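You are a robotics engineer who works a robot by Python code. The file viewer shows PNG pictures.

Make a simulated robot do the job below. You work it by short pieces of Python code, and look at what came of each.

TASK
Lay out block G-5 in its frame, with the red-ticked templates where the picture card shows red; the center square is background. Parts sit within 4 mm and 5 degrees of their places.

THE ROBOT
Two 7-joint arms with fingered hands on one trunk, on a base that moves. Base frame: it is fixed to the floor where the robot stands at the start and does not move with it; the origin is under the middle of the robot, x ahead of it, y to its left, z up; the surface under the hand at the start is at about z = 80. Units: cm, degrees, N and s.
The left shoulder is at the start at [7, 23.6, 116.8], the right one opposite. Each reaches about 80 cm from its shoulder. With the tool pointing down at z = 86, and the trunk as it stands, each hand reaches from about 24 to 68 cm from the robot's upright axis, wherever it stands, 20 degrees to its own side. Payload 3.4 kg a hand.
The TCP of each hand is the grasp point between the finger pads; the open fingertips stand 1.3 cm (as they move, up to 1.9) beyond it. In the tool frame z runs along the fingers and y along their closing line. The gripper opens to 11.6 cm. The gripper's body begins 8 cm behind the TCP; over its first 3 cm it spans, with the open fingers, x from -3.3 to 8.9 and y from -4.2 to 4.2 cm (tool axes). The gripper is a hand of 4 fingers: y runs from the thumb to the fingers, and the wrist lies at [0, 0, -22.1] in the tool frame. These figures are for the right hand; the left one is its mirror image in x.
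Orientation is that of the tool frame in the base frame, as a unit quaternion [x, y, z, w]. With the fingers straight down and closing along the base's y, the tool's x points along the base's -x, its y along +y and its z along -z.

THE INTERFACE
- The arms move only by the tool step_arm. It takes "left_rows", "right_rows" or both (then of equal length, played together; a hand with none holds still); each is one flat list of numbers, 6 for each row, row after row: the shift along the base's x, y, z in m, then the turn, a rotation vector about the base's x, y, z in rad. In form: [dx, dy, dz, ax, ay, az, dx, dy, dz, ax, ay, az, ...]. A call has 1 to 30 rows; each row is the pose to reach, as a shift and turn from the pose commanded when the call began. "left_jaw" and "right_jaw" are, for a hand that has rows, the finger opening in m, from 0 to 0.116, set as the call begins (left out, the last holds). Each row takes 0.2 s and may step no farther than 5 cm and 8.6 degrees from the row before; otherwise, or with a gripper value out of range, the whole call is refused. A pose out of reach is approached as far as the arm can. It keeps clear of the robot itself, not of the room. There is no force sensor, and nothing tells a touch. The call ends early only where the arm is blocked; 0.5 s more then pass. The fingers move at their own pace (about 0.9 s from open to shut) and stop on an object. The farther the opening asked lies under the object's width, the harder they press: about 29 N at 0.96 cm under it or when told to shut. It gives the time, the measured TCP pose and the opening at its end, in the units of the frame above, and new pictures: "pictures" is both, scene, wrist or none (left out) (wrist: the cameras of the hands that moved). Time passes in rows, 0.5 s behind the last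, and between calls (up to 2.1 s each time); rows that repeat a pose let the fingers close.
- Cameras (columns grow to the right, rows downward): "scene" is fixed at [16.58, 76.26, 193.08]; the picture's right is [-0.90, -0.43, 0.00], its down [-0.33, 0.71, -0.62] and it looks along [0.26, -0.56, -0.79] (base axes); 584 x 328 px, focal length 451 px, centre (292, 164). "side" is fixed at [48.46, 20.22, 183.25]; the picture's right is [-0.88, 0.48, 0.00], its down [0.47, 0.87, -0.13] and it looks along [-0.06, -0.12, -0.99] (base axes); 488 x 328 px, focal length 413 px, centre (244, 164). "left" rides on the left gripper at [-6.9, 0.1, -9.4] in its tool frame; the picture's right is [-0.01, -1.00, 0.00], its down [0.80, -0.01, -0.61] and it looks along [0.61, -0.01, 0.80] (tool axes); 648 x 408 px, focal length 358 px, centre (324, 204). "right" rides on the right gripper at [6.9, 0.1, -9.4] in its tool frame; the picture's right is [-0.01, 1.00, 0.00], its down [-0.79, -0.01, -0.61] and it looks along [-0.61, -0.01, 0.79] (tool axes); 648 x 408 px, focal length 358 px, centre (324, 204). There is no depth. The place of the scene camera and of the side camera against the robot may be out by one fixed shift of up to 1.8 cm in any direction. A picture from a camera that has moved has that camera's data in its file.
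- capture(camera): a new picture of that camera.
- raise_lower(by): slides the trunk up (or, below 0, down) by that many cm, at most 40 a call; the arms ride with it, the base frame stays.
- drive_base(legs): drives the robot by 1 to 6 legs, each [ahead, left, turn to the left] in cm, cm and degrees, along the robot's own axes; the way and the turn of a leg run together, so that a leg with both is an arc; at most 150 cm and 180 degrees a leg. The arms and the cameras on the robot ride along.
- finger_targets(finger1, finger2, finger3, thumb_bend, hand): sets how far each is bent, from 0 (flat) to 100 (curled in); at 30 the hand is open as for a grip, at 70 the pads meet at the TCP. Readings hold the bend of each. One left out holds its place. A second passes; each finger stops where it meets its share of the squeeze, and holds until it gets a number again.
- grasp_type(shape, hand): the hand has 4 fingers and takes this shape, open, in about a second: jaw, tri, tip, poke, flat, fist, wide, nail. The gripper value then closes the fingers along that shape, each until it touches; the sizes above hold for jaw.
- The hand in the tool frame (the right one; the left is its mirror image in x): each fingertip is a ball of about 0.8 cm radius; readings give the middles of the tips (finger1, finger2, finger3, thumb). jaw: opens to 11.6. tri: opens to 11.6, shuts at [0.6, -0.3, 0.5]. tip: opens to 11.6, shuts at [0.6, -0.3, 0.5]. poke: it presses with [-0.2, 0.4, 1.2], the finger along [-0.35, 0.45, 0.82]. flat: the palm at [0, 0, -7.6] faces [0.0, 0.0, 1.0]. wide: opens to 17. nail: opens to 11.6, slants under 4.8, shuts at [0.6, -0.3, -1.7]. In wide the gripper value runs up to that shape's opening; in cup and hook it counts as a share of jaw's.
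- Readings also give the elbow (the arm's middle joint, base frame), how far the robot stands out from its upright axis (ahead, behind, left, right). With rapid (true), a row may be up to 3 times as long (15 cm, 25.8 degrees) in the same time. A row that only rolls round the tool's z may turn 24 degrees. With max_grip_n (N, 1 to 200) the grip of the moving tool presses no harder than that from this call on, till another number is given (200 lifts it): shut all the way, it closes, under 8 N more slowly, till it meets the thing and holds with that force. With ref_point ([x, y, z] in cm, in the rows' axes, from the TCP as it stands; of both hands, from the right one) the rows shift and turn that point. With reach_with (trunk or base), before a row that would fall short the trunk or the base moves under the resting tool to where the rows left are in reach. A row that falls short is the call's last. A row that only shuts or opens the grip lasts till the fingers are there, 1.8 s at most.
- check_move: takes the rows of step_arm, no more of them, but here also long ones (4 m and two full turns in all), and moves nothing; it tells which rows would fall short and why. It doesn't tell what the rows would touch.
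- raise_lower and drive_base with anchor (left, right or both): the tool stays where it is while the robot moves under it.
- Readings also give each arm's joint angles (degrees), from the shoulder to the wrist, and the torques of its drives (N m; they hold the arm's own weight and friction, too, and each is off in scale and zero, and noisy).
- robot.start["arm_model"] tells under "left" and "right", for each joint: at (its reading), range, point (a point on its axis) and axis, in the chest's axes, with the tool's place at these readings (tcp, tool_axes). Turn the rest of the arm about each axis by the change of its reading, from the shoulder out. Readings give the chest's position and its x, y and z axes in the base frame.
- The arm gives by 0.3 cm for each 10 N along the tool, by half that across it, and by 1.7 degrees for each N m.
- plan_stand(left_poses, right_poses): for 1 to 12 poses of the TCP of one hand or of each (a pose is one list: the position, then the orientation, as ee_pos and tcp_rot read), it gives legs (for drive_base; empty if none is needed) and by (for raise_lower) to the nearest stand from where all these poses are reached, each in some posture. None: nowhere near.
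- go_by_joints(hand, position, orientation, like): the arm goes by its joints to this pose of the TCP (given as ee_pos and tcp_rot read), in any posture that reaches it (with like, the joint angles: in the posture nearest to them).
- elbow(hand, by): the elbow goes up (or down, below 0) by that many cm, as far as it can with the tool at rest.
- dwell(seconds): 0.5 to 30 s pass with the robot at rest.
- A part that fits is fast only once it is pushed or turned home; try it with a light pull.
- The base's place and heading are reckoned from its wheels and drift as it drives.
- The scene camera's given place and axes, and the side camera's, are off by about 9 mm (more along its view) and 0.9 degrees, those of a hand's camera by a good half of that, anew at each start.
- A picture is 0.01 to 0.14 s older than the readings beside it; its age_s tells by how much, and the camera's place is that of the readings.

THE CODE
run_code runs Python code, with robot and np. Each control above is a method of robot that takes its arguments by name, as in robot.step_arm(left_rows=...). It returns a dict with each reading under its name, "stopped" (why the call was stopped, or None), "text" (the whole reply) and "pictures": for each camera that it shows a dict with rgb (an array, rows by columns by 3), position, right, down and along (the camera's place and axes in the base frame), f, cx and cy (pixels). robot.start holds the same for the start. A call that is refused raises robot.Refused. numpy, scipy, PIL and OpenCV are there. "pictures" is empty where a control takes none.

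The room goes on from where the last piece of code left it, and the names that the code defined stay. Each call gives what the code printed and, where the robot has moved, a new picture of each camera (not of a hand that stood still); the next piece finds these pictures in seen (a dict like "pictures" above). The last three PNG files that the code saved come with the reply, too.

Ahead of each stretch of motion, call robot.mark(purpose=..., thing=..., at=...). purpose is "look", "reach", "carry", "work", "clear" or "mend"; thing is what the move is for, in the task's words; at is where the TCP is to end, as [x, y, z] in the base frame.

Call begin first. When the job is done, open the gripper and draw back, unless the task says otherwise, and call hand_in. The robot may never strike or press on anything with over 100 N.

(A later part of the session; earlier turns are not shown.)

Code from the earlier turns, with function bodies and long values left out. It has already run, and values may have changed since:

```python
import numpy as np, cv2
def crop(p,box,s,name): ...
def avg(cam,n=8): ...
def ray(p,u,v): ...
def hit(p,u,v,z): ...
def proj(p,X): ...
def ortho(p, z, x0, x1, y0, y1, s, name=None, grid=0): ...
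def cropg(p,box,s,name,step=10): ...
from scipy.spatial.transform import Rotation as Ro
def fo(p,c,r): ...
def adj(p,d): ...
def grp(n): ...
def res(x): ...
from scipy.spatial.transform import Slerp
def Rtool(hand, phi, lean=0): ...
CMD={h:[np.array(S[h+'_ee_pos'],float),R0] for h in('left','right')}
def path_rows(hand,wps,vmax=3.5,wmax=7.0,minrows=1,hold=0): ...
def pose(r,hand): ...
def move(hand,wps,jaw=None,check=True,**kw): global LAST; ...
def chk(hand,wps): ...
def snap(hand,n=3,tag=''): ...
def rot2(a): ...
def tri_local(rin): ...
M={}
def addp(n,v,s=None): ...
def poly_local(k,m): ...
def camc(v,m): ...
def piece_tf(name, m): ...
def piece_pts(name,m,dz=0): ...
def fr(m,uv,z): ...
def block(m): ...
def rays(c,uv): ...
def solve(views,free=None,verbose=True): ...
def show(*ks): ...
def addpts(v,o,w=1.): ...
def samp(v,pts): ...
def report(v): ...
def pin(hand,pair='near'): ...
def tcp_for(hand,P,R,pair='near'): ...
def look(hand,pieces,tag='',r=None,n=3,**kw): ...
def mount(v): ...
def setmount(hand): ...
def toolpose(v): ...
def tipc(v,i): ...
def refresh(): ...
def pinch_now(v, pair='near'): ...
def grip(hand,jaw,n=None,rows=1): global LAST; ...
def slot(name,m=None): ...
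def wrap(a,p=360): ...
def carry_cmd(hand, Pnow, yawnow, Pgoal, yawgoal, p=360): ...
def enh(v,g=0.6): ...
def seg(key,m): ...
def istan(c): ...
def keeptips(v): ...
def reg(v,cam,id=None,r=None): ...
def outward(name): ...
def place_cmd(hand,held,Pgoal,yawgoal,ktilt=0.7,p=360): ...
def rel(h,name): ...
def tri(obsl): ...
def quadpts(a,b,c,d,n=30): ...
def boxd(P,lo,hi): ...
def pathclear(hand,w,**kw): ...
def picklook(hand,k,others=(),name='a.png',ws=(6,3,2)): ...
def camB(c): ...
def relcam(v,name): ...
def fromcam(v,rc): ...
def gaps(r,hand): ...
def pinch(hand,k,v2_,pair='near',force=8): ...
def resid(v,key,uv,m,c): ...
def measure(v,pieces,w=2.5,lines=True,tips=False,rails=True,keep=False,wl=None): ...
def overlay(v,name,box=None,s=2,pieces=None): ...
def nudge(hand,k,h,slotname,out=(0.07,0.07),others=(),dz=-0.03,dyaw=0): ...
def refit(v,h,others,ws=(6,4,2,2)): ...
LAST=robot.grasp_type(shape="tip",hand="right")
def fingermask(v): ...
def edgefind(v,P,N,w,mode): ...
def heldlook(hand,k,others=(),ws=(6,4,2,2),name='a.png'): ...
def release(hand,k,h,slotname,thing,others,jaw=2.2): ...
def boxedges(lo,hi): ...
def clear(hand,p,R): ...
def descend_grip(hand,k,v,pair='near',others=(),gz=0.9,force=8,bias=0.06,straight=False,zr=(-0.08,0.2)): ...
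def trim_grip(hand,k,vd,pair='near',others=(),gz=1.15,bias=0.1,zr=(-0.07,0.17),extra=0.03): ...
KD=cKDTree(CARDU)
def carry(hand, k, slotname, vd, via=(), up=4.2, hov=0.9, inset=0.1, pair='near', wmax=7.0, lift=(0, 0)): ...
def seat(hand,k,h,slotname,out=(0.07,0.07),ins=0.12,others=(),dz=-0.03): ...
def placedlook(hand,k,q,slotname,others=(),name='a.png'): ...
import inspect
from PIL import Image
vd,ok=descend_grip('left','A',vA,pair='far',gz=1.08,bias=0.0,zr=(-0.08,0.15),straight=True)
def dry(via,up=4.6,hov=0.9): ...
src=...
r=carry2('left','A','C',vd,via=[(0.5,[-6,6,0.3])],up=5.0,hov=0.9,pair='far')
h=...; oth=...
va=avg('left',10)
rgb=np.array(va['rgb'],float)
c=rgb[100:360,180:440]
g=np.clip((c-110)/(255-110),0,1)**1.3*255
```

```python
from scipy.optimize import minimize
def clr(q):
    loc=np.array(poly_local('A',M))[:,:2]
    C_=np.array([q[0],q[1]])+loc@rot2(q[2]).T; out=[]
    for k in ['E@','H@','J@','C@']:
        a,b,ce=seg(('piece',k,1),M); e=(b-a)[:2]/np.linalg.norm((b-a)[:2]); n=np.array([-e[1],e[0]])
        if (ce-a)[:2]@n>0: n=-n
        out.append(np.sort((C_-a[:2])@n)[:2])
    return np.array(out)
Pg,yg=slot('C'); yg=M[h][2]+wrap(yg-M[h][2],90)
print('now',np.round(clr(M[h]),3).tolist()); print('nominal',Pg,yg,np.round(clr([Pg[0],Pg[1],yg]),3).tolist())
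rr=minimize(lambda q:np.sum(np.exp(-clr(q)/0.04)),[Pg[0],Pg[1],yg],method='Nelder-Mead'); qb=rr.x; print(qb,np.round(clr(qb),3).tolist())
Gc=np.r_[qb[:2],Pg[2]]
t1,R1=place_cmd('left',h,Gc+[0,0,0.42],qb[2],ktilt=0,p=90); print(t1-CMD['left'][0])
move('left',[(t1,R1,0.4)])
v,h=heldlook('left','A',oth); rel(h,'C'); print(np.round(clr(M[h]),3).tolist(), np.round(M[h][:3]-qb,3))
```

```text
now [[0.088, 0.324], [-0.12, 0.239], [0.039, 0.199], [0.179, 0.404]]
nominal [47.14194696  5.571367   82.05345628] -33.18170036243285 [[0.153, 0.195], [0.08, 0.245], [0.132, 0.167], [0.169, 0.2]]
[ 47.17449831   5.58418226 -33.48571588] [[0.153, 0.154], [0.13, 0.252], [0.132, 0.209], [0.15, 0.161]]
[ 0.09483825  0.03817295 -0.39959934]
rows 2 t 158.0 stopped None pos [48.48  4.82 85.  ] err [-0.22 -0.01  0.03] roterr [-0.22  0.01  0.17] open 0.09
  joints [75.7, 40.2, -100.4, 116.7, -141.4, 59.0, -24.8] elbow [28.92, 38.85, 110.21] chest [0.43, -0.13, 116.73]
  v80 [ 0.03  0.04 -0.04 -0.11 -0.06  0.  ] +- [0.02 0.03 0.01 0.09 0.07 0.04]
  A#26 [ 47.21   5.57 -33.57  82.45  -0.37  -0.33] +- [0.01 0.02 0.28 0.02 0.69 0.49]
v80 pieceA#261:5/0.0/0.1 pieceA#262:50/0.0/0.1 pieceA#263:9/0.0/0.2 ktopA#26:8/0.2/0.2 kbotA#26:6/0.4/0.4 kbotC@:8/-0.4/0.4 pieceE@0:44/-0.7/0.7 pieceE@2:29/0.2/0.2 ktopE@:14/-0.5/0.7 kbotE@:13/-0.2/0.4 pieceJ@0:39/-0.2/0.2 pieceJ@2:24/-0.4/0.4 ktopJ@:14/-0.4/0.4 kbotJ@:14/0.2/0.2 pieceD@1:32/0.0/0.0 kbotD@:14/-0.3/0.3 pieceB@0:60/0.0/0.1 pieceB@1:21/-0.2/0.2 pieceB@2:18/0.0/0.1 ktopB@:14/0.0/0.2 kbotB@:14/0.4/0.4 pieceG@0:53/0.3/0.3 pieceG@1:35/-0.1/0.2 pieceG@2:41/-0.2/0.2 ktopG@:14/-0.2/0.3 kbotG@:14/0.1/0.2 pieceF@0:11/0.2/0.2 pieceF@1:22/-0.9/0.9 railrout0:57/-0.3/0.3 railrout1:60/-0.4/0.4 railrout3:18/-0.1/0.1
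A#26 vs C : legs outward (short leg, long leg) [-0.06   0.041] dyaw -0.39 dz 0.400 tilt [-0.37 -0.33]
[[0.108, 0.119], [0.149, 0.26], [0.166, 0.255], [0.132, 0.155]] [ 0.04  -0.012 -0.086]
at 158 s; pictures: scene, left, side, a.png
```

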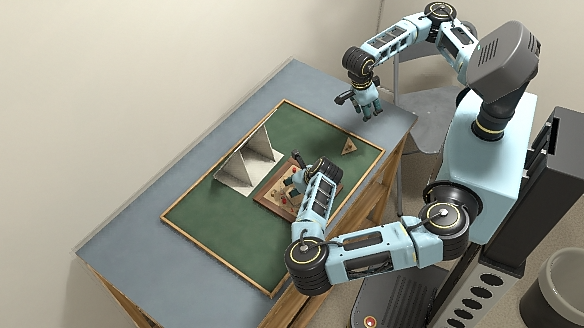

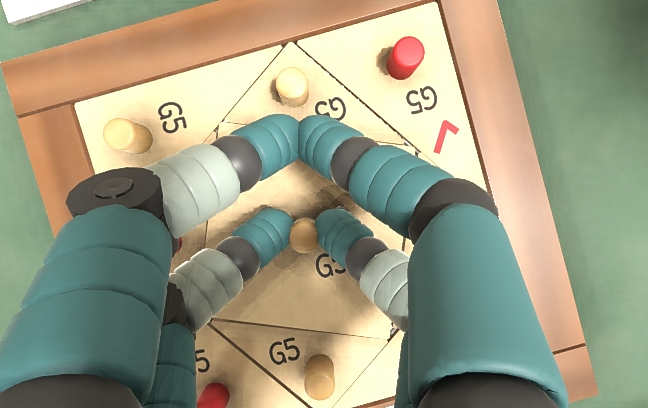

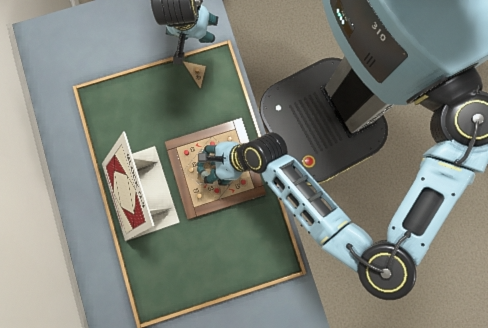

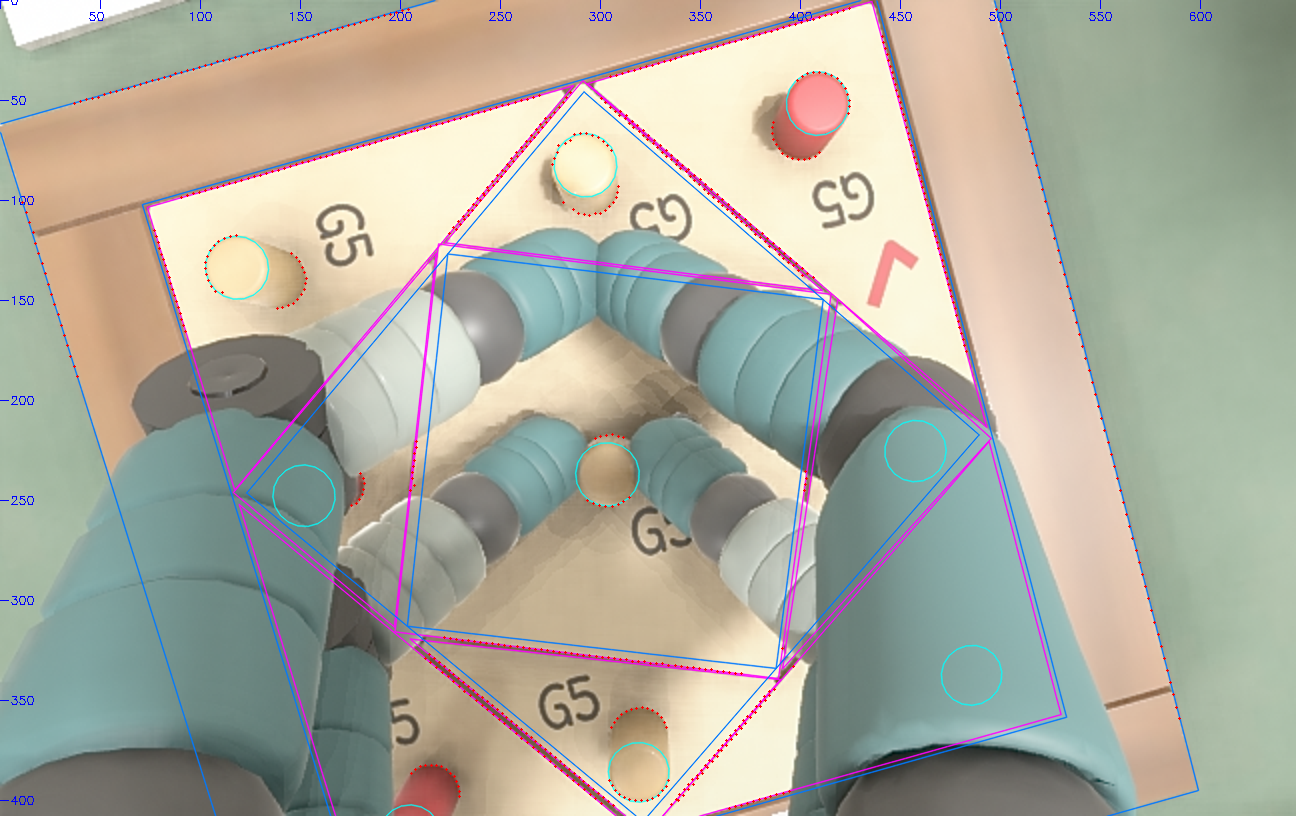

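```python
t,R=CMD['left']
move('left',[(t+[-0.01,0,-0.42],R,0.25)])
v,h=heldlook('left','A',oth); rel(h,'C'); print(np.round(clr(M[h]),3).tolist(), np.round(M[h][:3]-qb,3), gaps(LAST,'left'))
```

```text
rows 4 t 159.0 stopped None pos [48.58  4.9  84.56] err [-0.11  0.07  0.01] roterr [-0.22  0.01  0.17] open 0.09
  joints [75.3, 40.0, -100.5, 116.2, -141.8, 58.7, -24.8] elbow [28.88, 39.07, 110.31] chest [0.43, -0.13, 116.73]
  v81 [-0.13 -0.07 -0.03 -0.09 -0.08  0.03] +- [0.02 0.03 0.01 0.09 0.07 0.04]
  A#27 [ 47.31   5.58 -33.5   82.14  -0.37  -0.26] +- [0.01 0.02 0.28 0.02 0.7  0.51]
v81 pieceA#271:5/0.0/0.1 pieceA#272:50/-0.0/0.1 pieceA#273:9/0.0/0.1 ktopA#27:8/0.2/0.3 kbotA#27:6/0.4/0.4 kbotC@:7/-0.2/0.2 pieceE@0:45/-0.7/0.7 pieceE@2:30/0.2/0.2 ktopE@:14/-0.3/0.7 kbotE@:13/-0.3/0.5 pieceJ@0:37/-0.2/0.2 pieceJ@1:53/-0.0/0.1 pieceJ@2:22/-0.3/0.3 ktopJ@:6/-0.2/0.4 kbotJ@:14/0.1/0.1 pieceH@1:6/-0.2/0.4 pieceD@1:32/-0.0/0.0 kbotD@:13/-0.3/0.3 pieceB@0:60/0.0/0.1 pieceB@1:21/-0.1/0.1 pieceB@2:18/0.0/0.1 ktopB@:14/0.0/0.1 kbotB@:14/0.3/0.4 pieceG@0:53/0.3/0.3 pieceG@1:35/-0.1/0.2 pieceG@2:38/-0.2/0.2 ktopG@:14/-0.3/0.4 kbotG@:14/0.0/0.3 pieceF@1:24/-0.8/0.8 railrout0:56/-0.3/0.3 railrout1:60/-0.3/0.3 railrout3:20/-0.0/0.1
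A#27 vs C : legs outward (short leg, long leg) [-0.133  0.1  ] dyaw -0.32 dz 0.086 tilt [-0.37 -0.26]
[[0.04, 0.042], [0.205, 0.325], [0.244, 0.323], [0.077, 0.09]] [ 0.134 -0.002 -0.017] (np.float64(-0.44), np.float64(0.6))
at 159 s; pictures: scene, left, side, a.png
```

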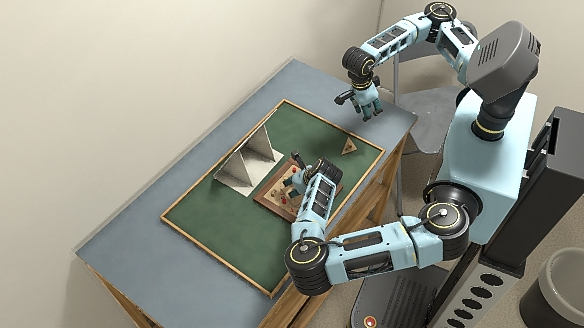

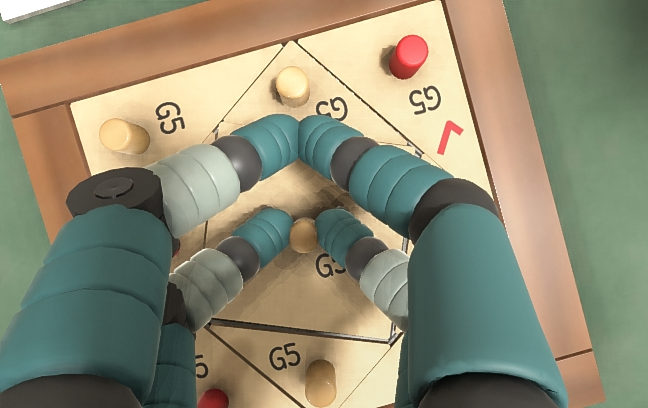

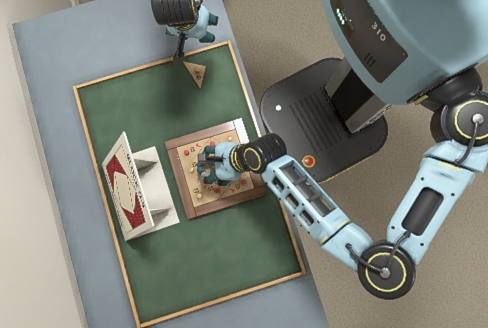

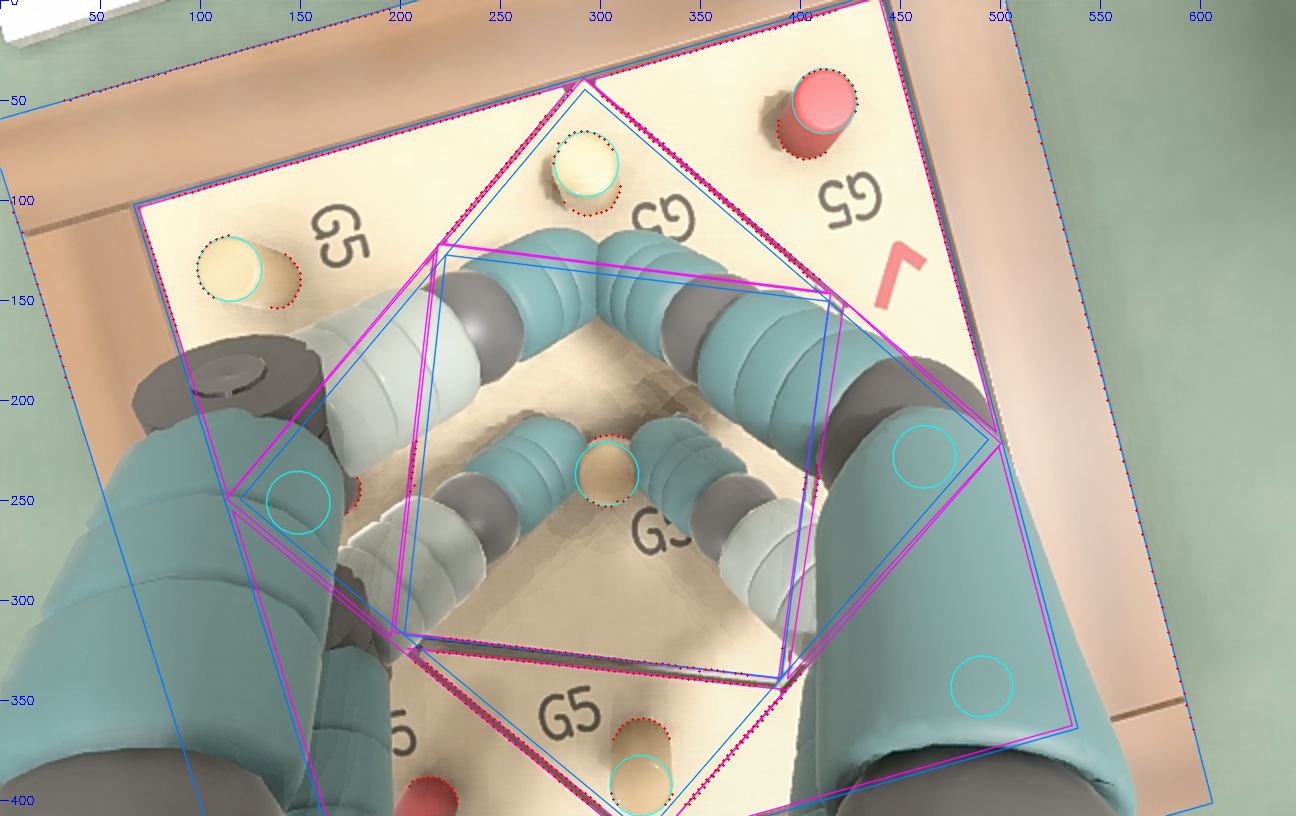

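```python
t,R=CMD['left']
move('left',[(t+[-0.14,0,-0.10],R,0.2)])
v,h=heldlook('left','A',oth); rel(h,'C'); print(np.round(clr(M[h]),3).tolist(), np.round(M[h][:3]-qb,3), gaps(LAST,'left'))
```

```text
rows 1 t 159.6 stopped None pos [48.48  4.84 84.49] err [-0.07  0.01  0.04] roterr [-0.18 -0.    0.07] open 0.09
  joints [75.1, 40.2, -100.7, 116.5, -142.2, 58.7, -24.5] elbow [28.71, 39.12, 110.56] chest [0.43, -0.13, 116.73]
  v82 [-0.13 -0.07  0.05 -0.13 -0.01  0.04] +- [0.02 0.03 0.01 0.09 0.07 0.04]
  A#28 [ 47.11   5.62 -33.72  81.98  -0.26   0.16] +- [0.02 0.02 0.28 0.03 0.71 0.52]
v82 pieceA#281:4/-0.0/0.0 pieceA#282:51/-0.0/0.2 pieceA#283:9/-0.0/0.2 ktopA#28:8/0.0/0.3 kbotA#28:6/0.6/0.6 pieceE@0:46/-0.7/0.7 pieceE@2:30/0.2/0.2 ktopE@:14/-0.7/0.8 kbotE@:13/0.3/0.4 pieceJ@0:38/-0.3/0.3 pieceJ@2:23/-0.4/0.4 ktopJ@:8/-0.4/0.4 kbotJ@:14/0.2/0.2 pieceD@1:31/0.0/0.0 kbotD@:14/-0.3/0.3 pieceB@0:60/0.1/0.1 pieceB@1:26/-0.1/0.2 pieceB@2:20/0.1/0.1 ktopB@:14/-0.1/0.2 kbotB@:14/0.3/0.3 pieceG@0:55/0.3/0.3 pieceG@1:40/-0.1/0.1 pieceG@2:31/-0.2/0.2 ktopG@:14/-0.2/0.3 kbotG@:14/-0.0/0.3 pieceF@0:4/0.2/0.2 pieceF@1:22/-0.8/0.8 railrout0:48/-0.1/0.2 railrout1:60/-0.4/0.4 railrout3:19/0.0/0.1
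A#28 vs C : legs outward (short leg, long leg) [0.048 0.022] dyaw -0.54 dz -0.078 tilt [-0.26  0.16]
[[0.206, 0.238], [0.137, 0.228], [0.048, 0.156], [0.141, 0.184]] [-0.061  0.032 -0.231] (np.float64(-0.44), np.float64(0.6))
at 160 s; pictures: scene, side, a.png
```

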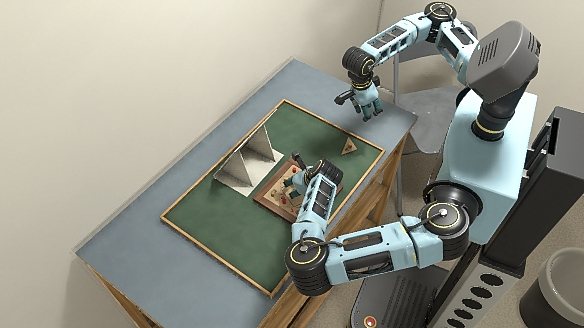

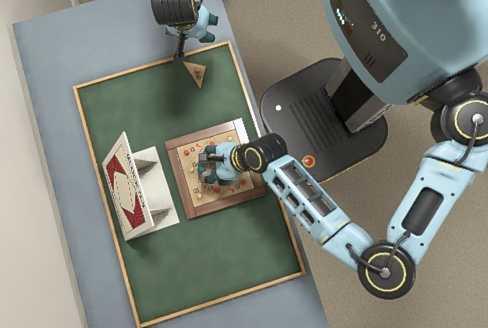

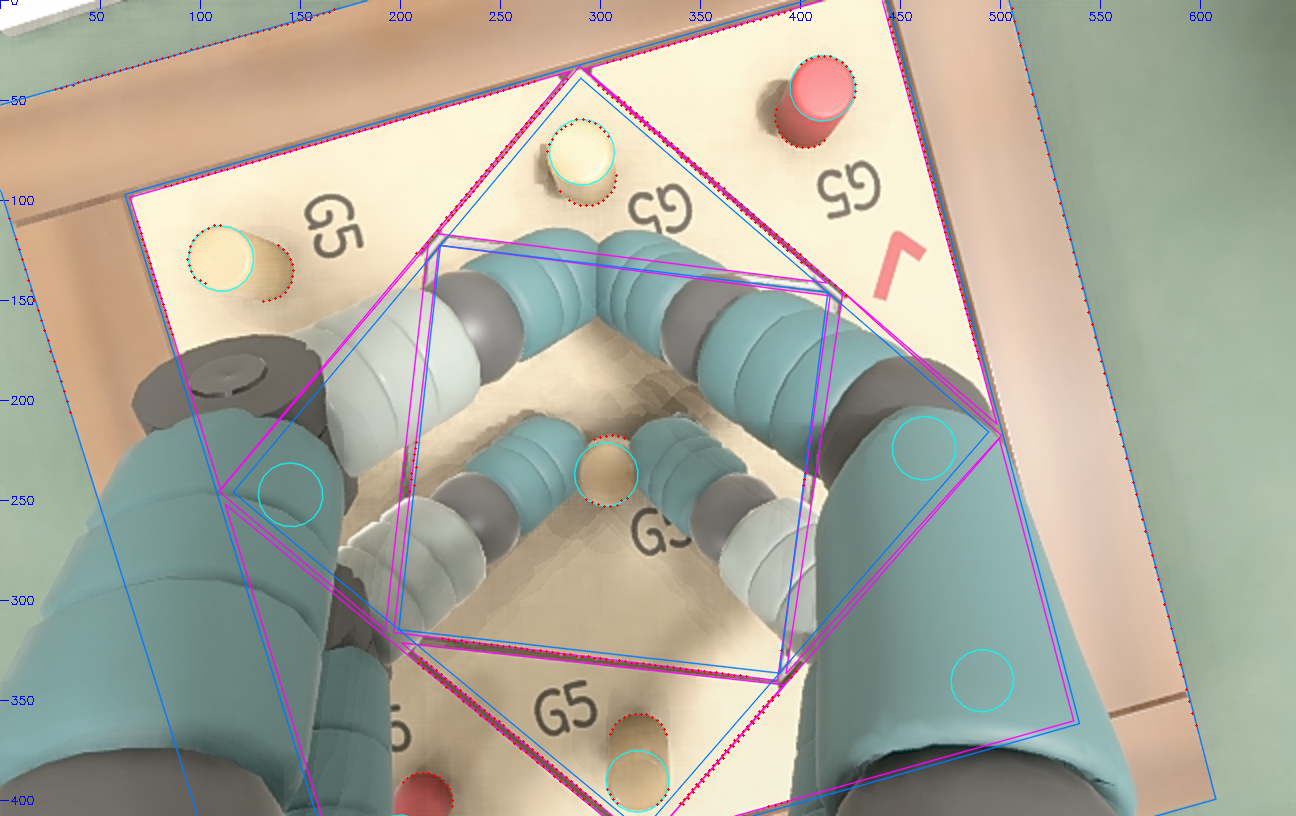

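```python
t0,R=CMD['left']
robot.mark(purpose="clear",thing="center square template",at=[float(a) for a in t0+[-1.5,1.0,10]])
r=grip('left',2.4,rows=3); print(gaps(r,'left'))
w=[(t0+[0,0,2.5],R,1.3),(t0+[-1.5,1.0,10],R,3.2)]
print(pathclear('left',w).min(),chk('left',w).split('\n')[0])
if gaps(r,'left')[1]>1.7:
    move('left',w)
    v=placedlook('left','A',M[h],'C',oth,name='a.png')
    Image.fromarray(np.clip(np.array(v['rgb']),0,255).astype(np.uint8)).resize((1296,816),Image.BICUBIC).save('b.png')
```

```text
t 161.0 None open 2.42 [62.0, 62.0, 62.0, 62.0] [[-1.85, 2.02, 0.55], [1.94, 2.03, 0.41], [1.9, -1.92, 0.52], [-1.84, -2.0, 0.47]] [48.49, 4.82, 84.52]
(np.float64(2.42), np.float64(2.35))
9.5 every row is in reach
rows 6 t 162.7 stopped None pos [46.82  5.69 94.54] err [-0.23 -0.14  0.09] roterr [-0.18 -0.    0.07] open 2.44
  joints [85.9, 45.5, -93.9, 127.2, -127.3, 67.5, -27.5] elbow [27.96, 41.25, 115.02] chest [0.32, -0.01, 116.82]
A@ vs C : legs outward (short leg, long leg) [ 0.036 -0.062] dyaw -0.51 
v83 pieceA@0:20/-0.2/0.3 pieceA@1:7/-0.3/0.3 pieceA@2:22/-0.2/0.3 pieceA@3:13/-0.3/0.3 ktopA@:14/-0.5/0.6 kbotA@:14/-1.0/1.0 pieceC@1:12/-0.5/0.5 pieceC@2:8/-0.2/0.3 ktopC@:9/-0.2/0.2 kbotC@:14/0.0/0.1 pieceE@0:19/-0.6/0.6 pieceE@1:23/-0.1/0.2 pieceE@2:18/-0.2/0.2 ktopE@:11/-0.4/0.5 kbotE@:13/0.2/0.3 pieceJ@0:22/0.3/0.4 pieceJ@1:22/-0.1/0.2 pieceJ@2:13/-0.6/0.6 ktopJ@:14/0.0/0.2 kbotJ@:10/0.5/0.5 pieceH@0:5/-0.2/0.2 pieceH@1:7/-0.2/0.2 pieceD@0:16/-0.0/0.1 pieceD@1:26/-0.1/0.1 pieceD@2:24/0.0/0.1 ktopD@:14/-0.3/0.3 kbotD@:14/0.2/0.2 pieceB@0:37/0.0/0.1 pieceB@1:15/-0.3/0.3 pieceB@2:5/0.1/0.1 pieceG@0:25/0.3/0.3 pieceG@1:17/-0.4/0.4 pieceG@2:25/-0.1/0.1 ktopG@:14/-0.1/0.2 kbotG@:14/-0.0/0.2 pieceF@0:15/0.0/0.1 pieceF@1:11/-0.5/0.5 pieceF@2:8/0.4/0.5 ktopF@:5/-1.2/1.2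 railrout0:60/-0.3/0.3 railrout1:31/-0.4/0.4 railrout2:43/-0.3/0.3 railrout3:25/-0.2/0.2
at 163 s; pictures: scene, left, side, a.png, b.png
```

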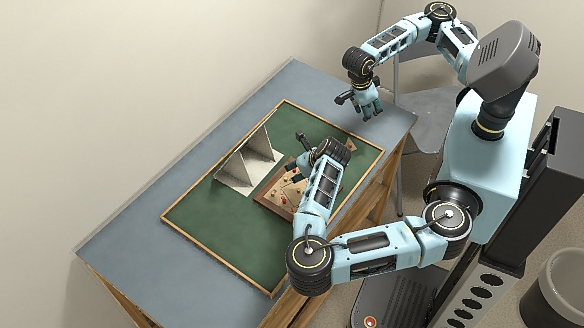

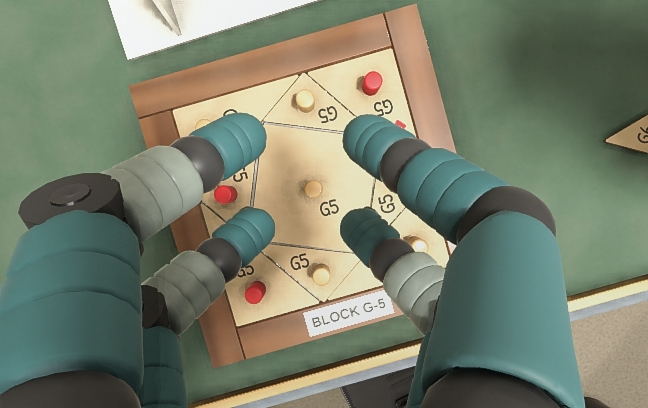

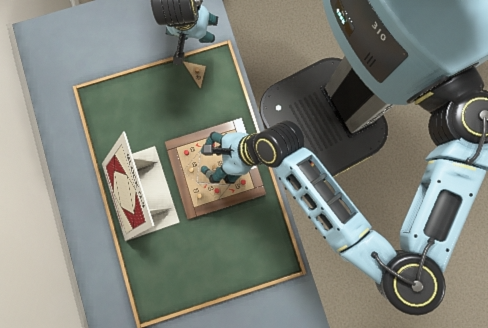

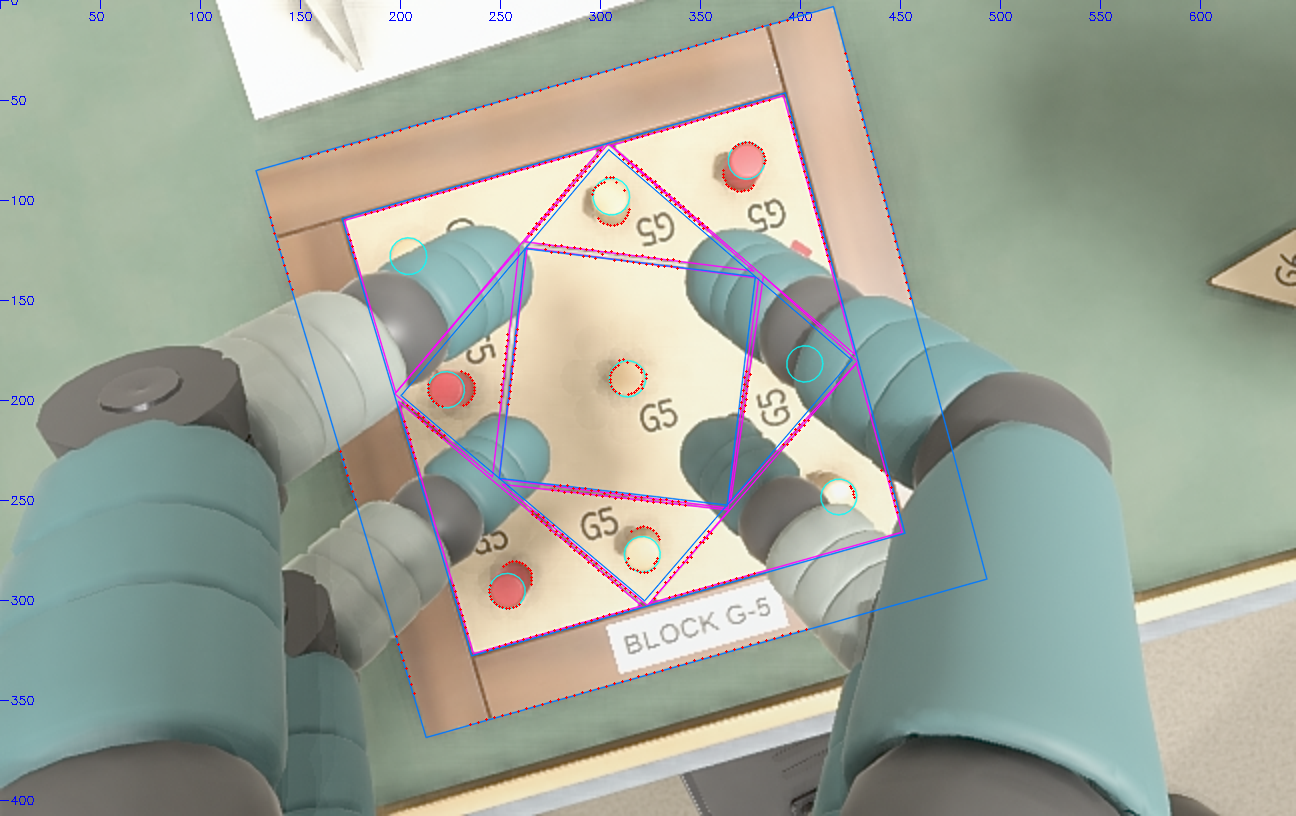

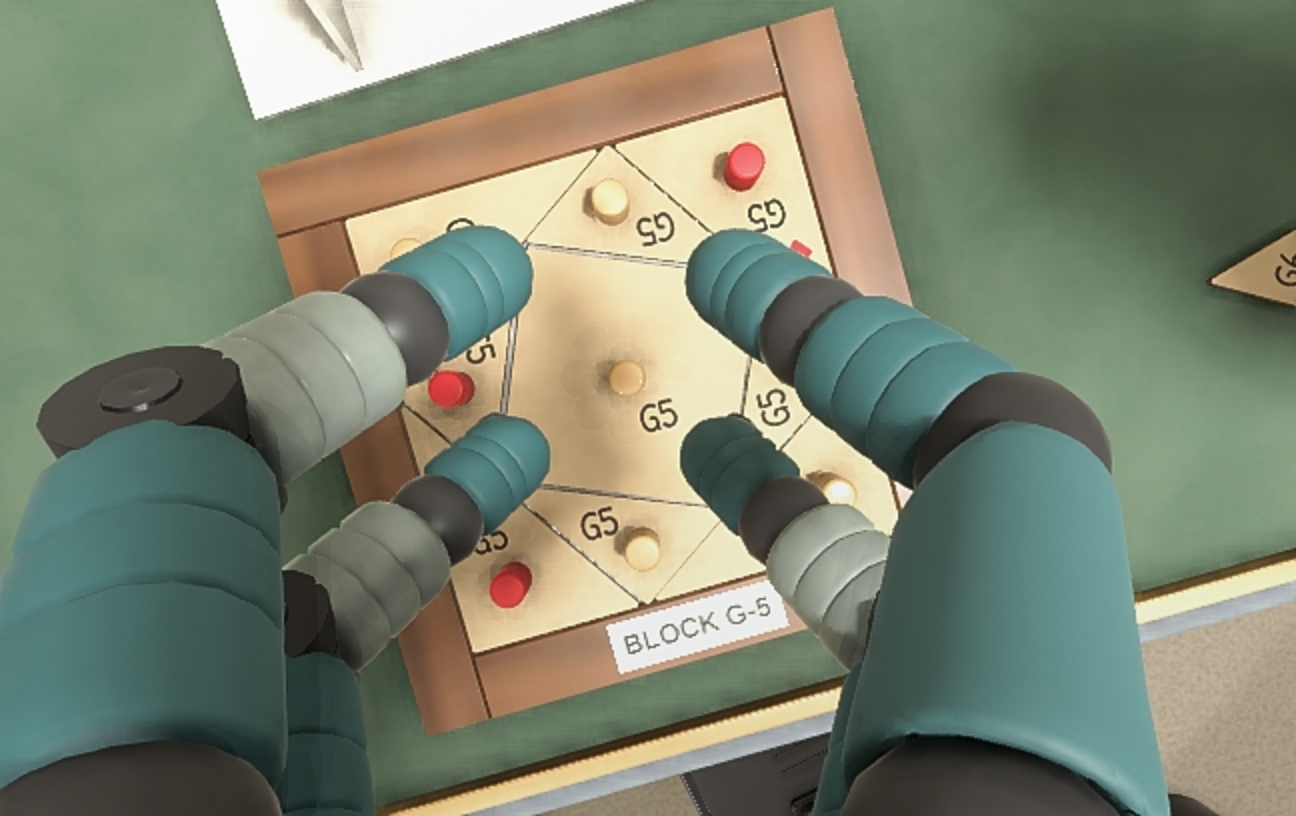

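```python
Rn=Rtool('left',-15,-20)
w=[(np.array([42,25,98.]),Rn,3.8)]
print(pathclear('left',w).min(),chk('left',w).split('\n')[0])
Z=path_rows('left',w)
robot.mark(purpose="clear",thing="block G-5",at=[42,25,98])
r=robot.step_arm(left_rows=[float(a) for a in Z.ravel()],right_rows=[0.]*Z.size,left_jaw=0.08,right_jaw=0.08)
CMD['left']=[w[0][0],Rn]
print(r['stopped'],r['left_ee_pos'],r['right_ee_pos'],r['left_opening'],r['right_opening'])
s=avg('side',10); rgb=np.clip(np.array(s['rgb']),0,255).astype(np.uint8)
Image.fromarray(rgb[100:260,85:285]).resize((1200,960),Image.BICUBIC).rotate(-90,expand=True).save('a.png')
# refit of all nine from the last hand-camera view
allp=['A@']+oth; sl=dict(zip(allp,['C','L','T','B','R','BL','TL','TR','BR']))
old={k:M[k].copy() for k in allp}
for k in allp: addp(k,M[k],[.2,.2,2])
for w_ in (3,2):
    measure(v,allp,w=w_,wl=2); solve([v],free=allp)
for k in allp: rel(k,sl[k])
```

```text
12.7 every row is in reach
None [41.8, 24.92, 98.09] [36.7, -22.02, 96.06] 7.93 7.98
A@ vs C : legs outward (short leg, long leg) [ 0.036 -0.062] dyaw -0.51 
C@ vs L : legs outward (short leg, long leg) [0.048 0.169] dyaw 0.44 
E@ vs T : legs outward (short leg, long leg) [0.103 0.071] dyaw -0.11 
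J@ vs B : legs outward (short leg, long leg) [0.11  0.058] dyaw 0.21 
H@ vs R : legs outward (short leg, long leg) [0.144 0.101] dyaw -1.18 
D@ vs BL : legs outward (short leg, long leg) [0.092 0.07 ] dyaw 0.03 
B@ vs TL : legs outward (short leg, long leg) [0.094 0.078] dyaw 0.17 
G@ vs TR : legs outward (short leg, long leg) [0.056 0.085] dyaw -0.01 
F@ vs BR : legs outward (short leg, long leg) [0.1   0.084] dyaw -0.0
at 165 s; pictures: scene, right, left, side, a.png
```

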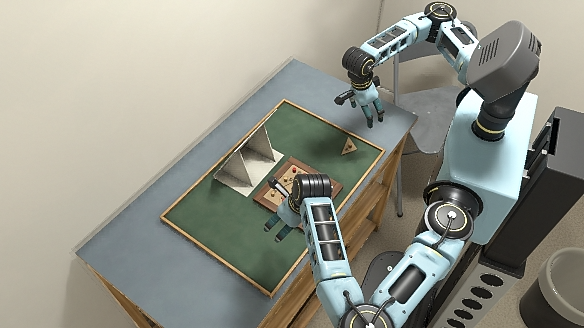

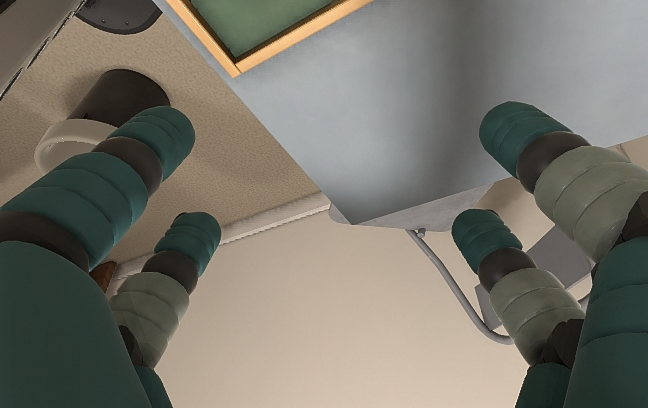

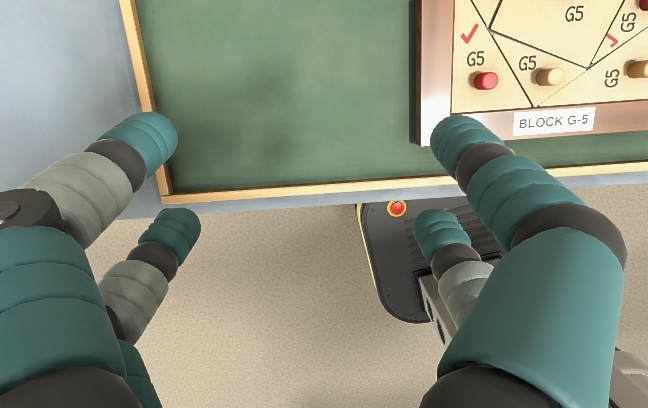

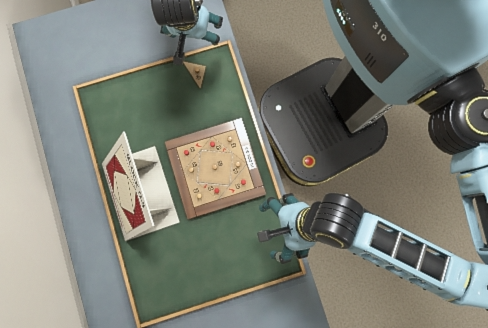

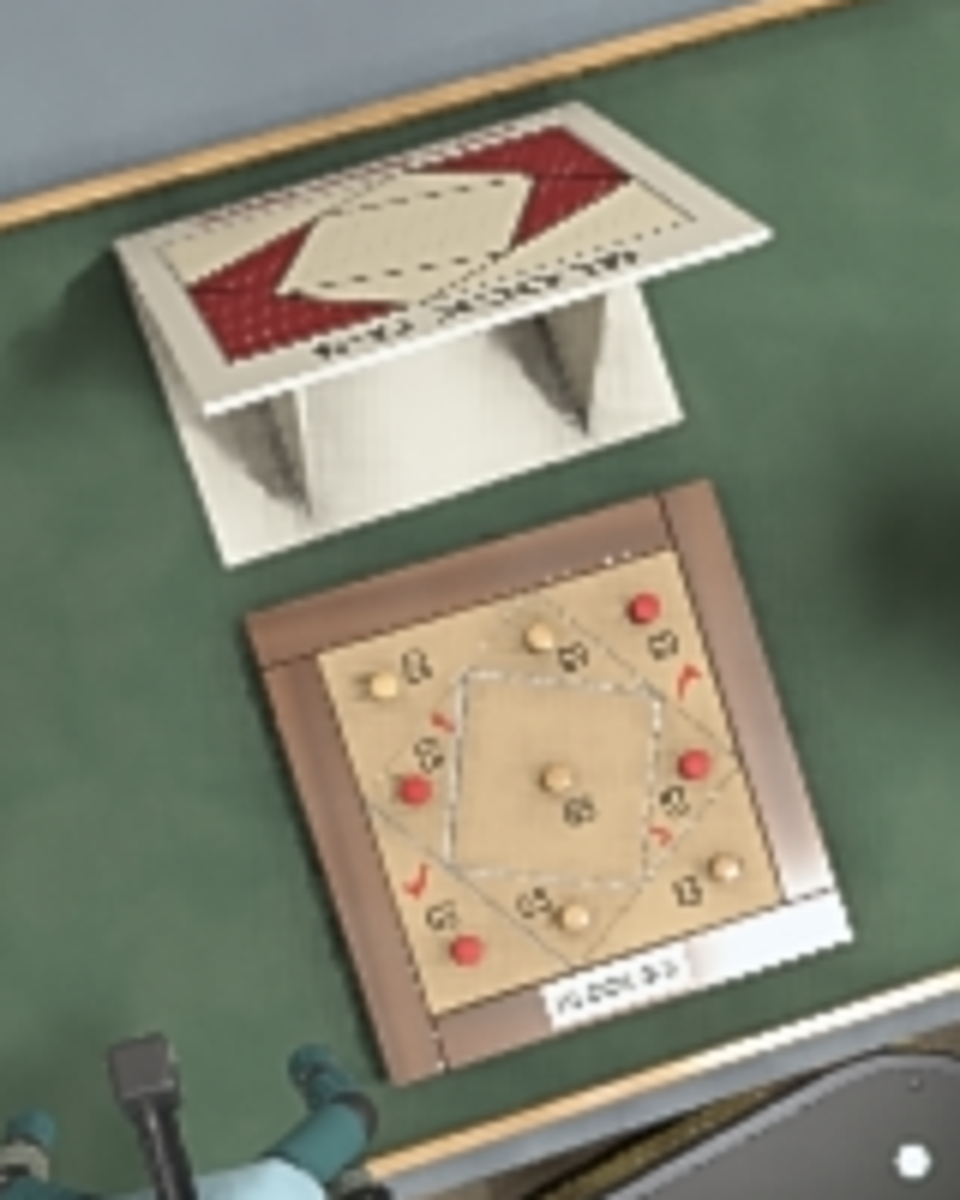

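Request:
hand_in()

```text
Handed in.
```

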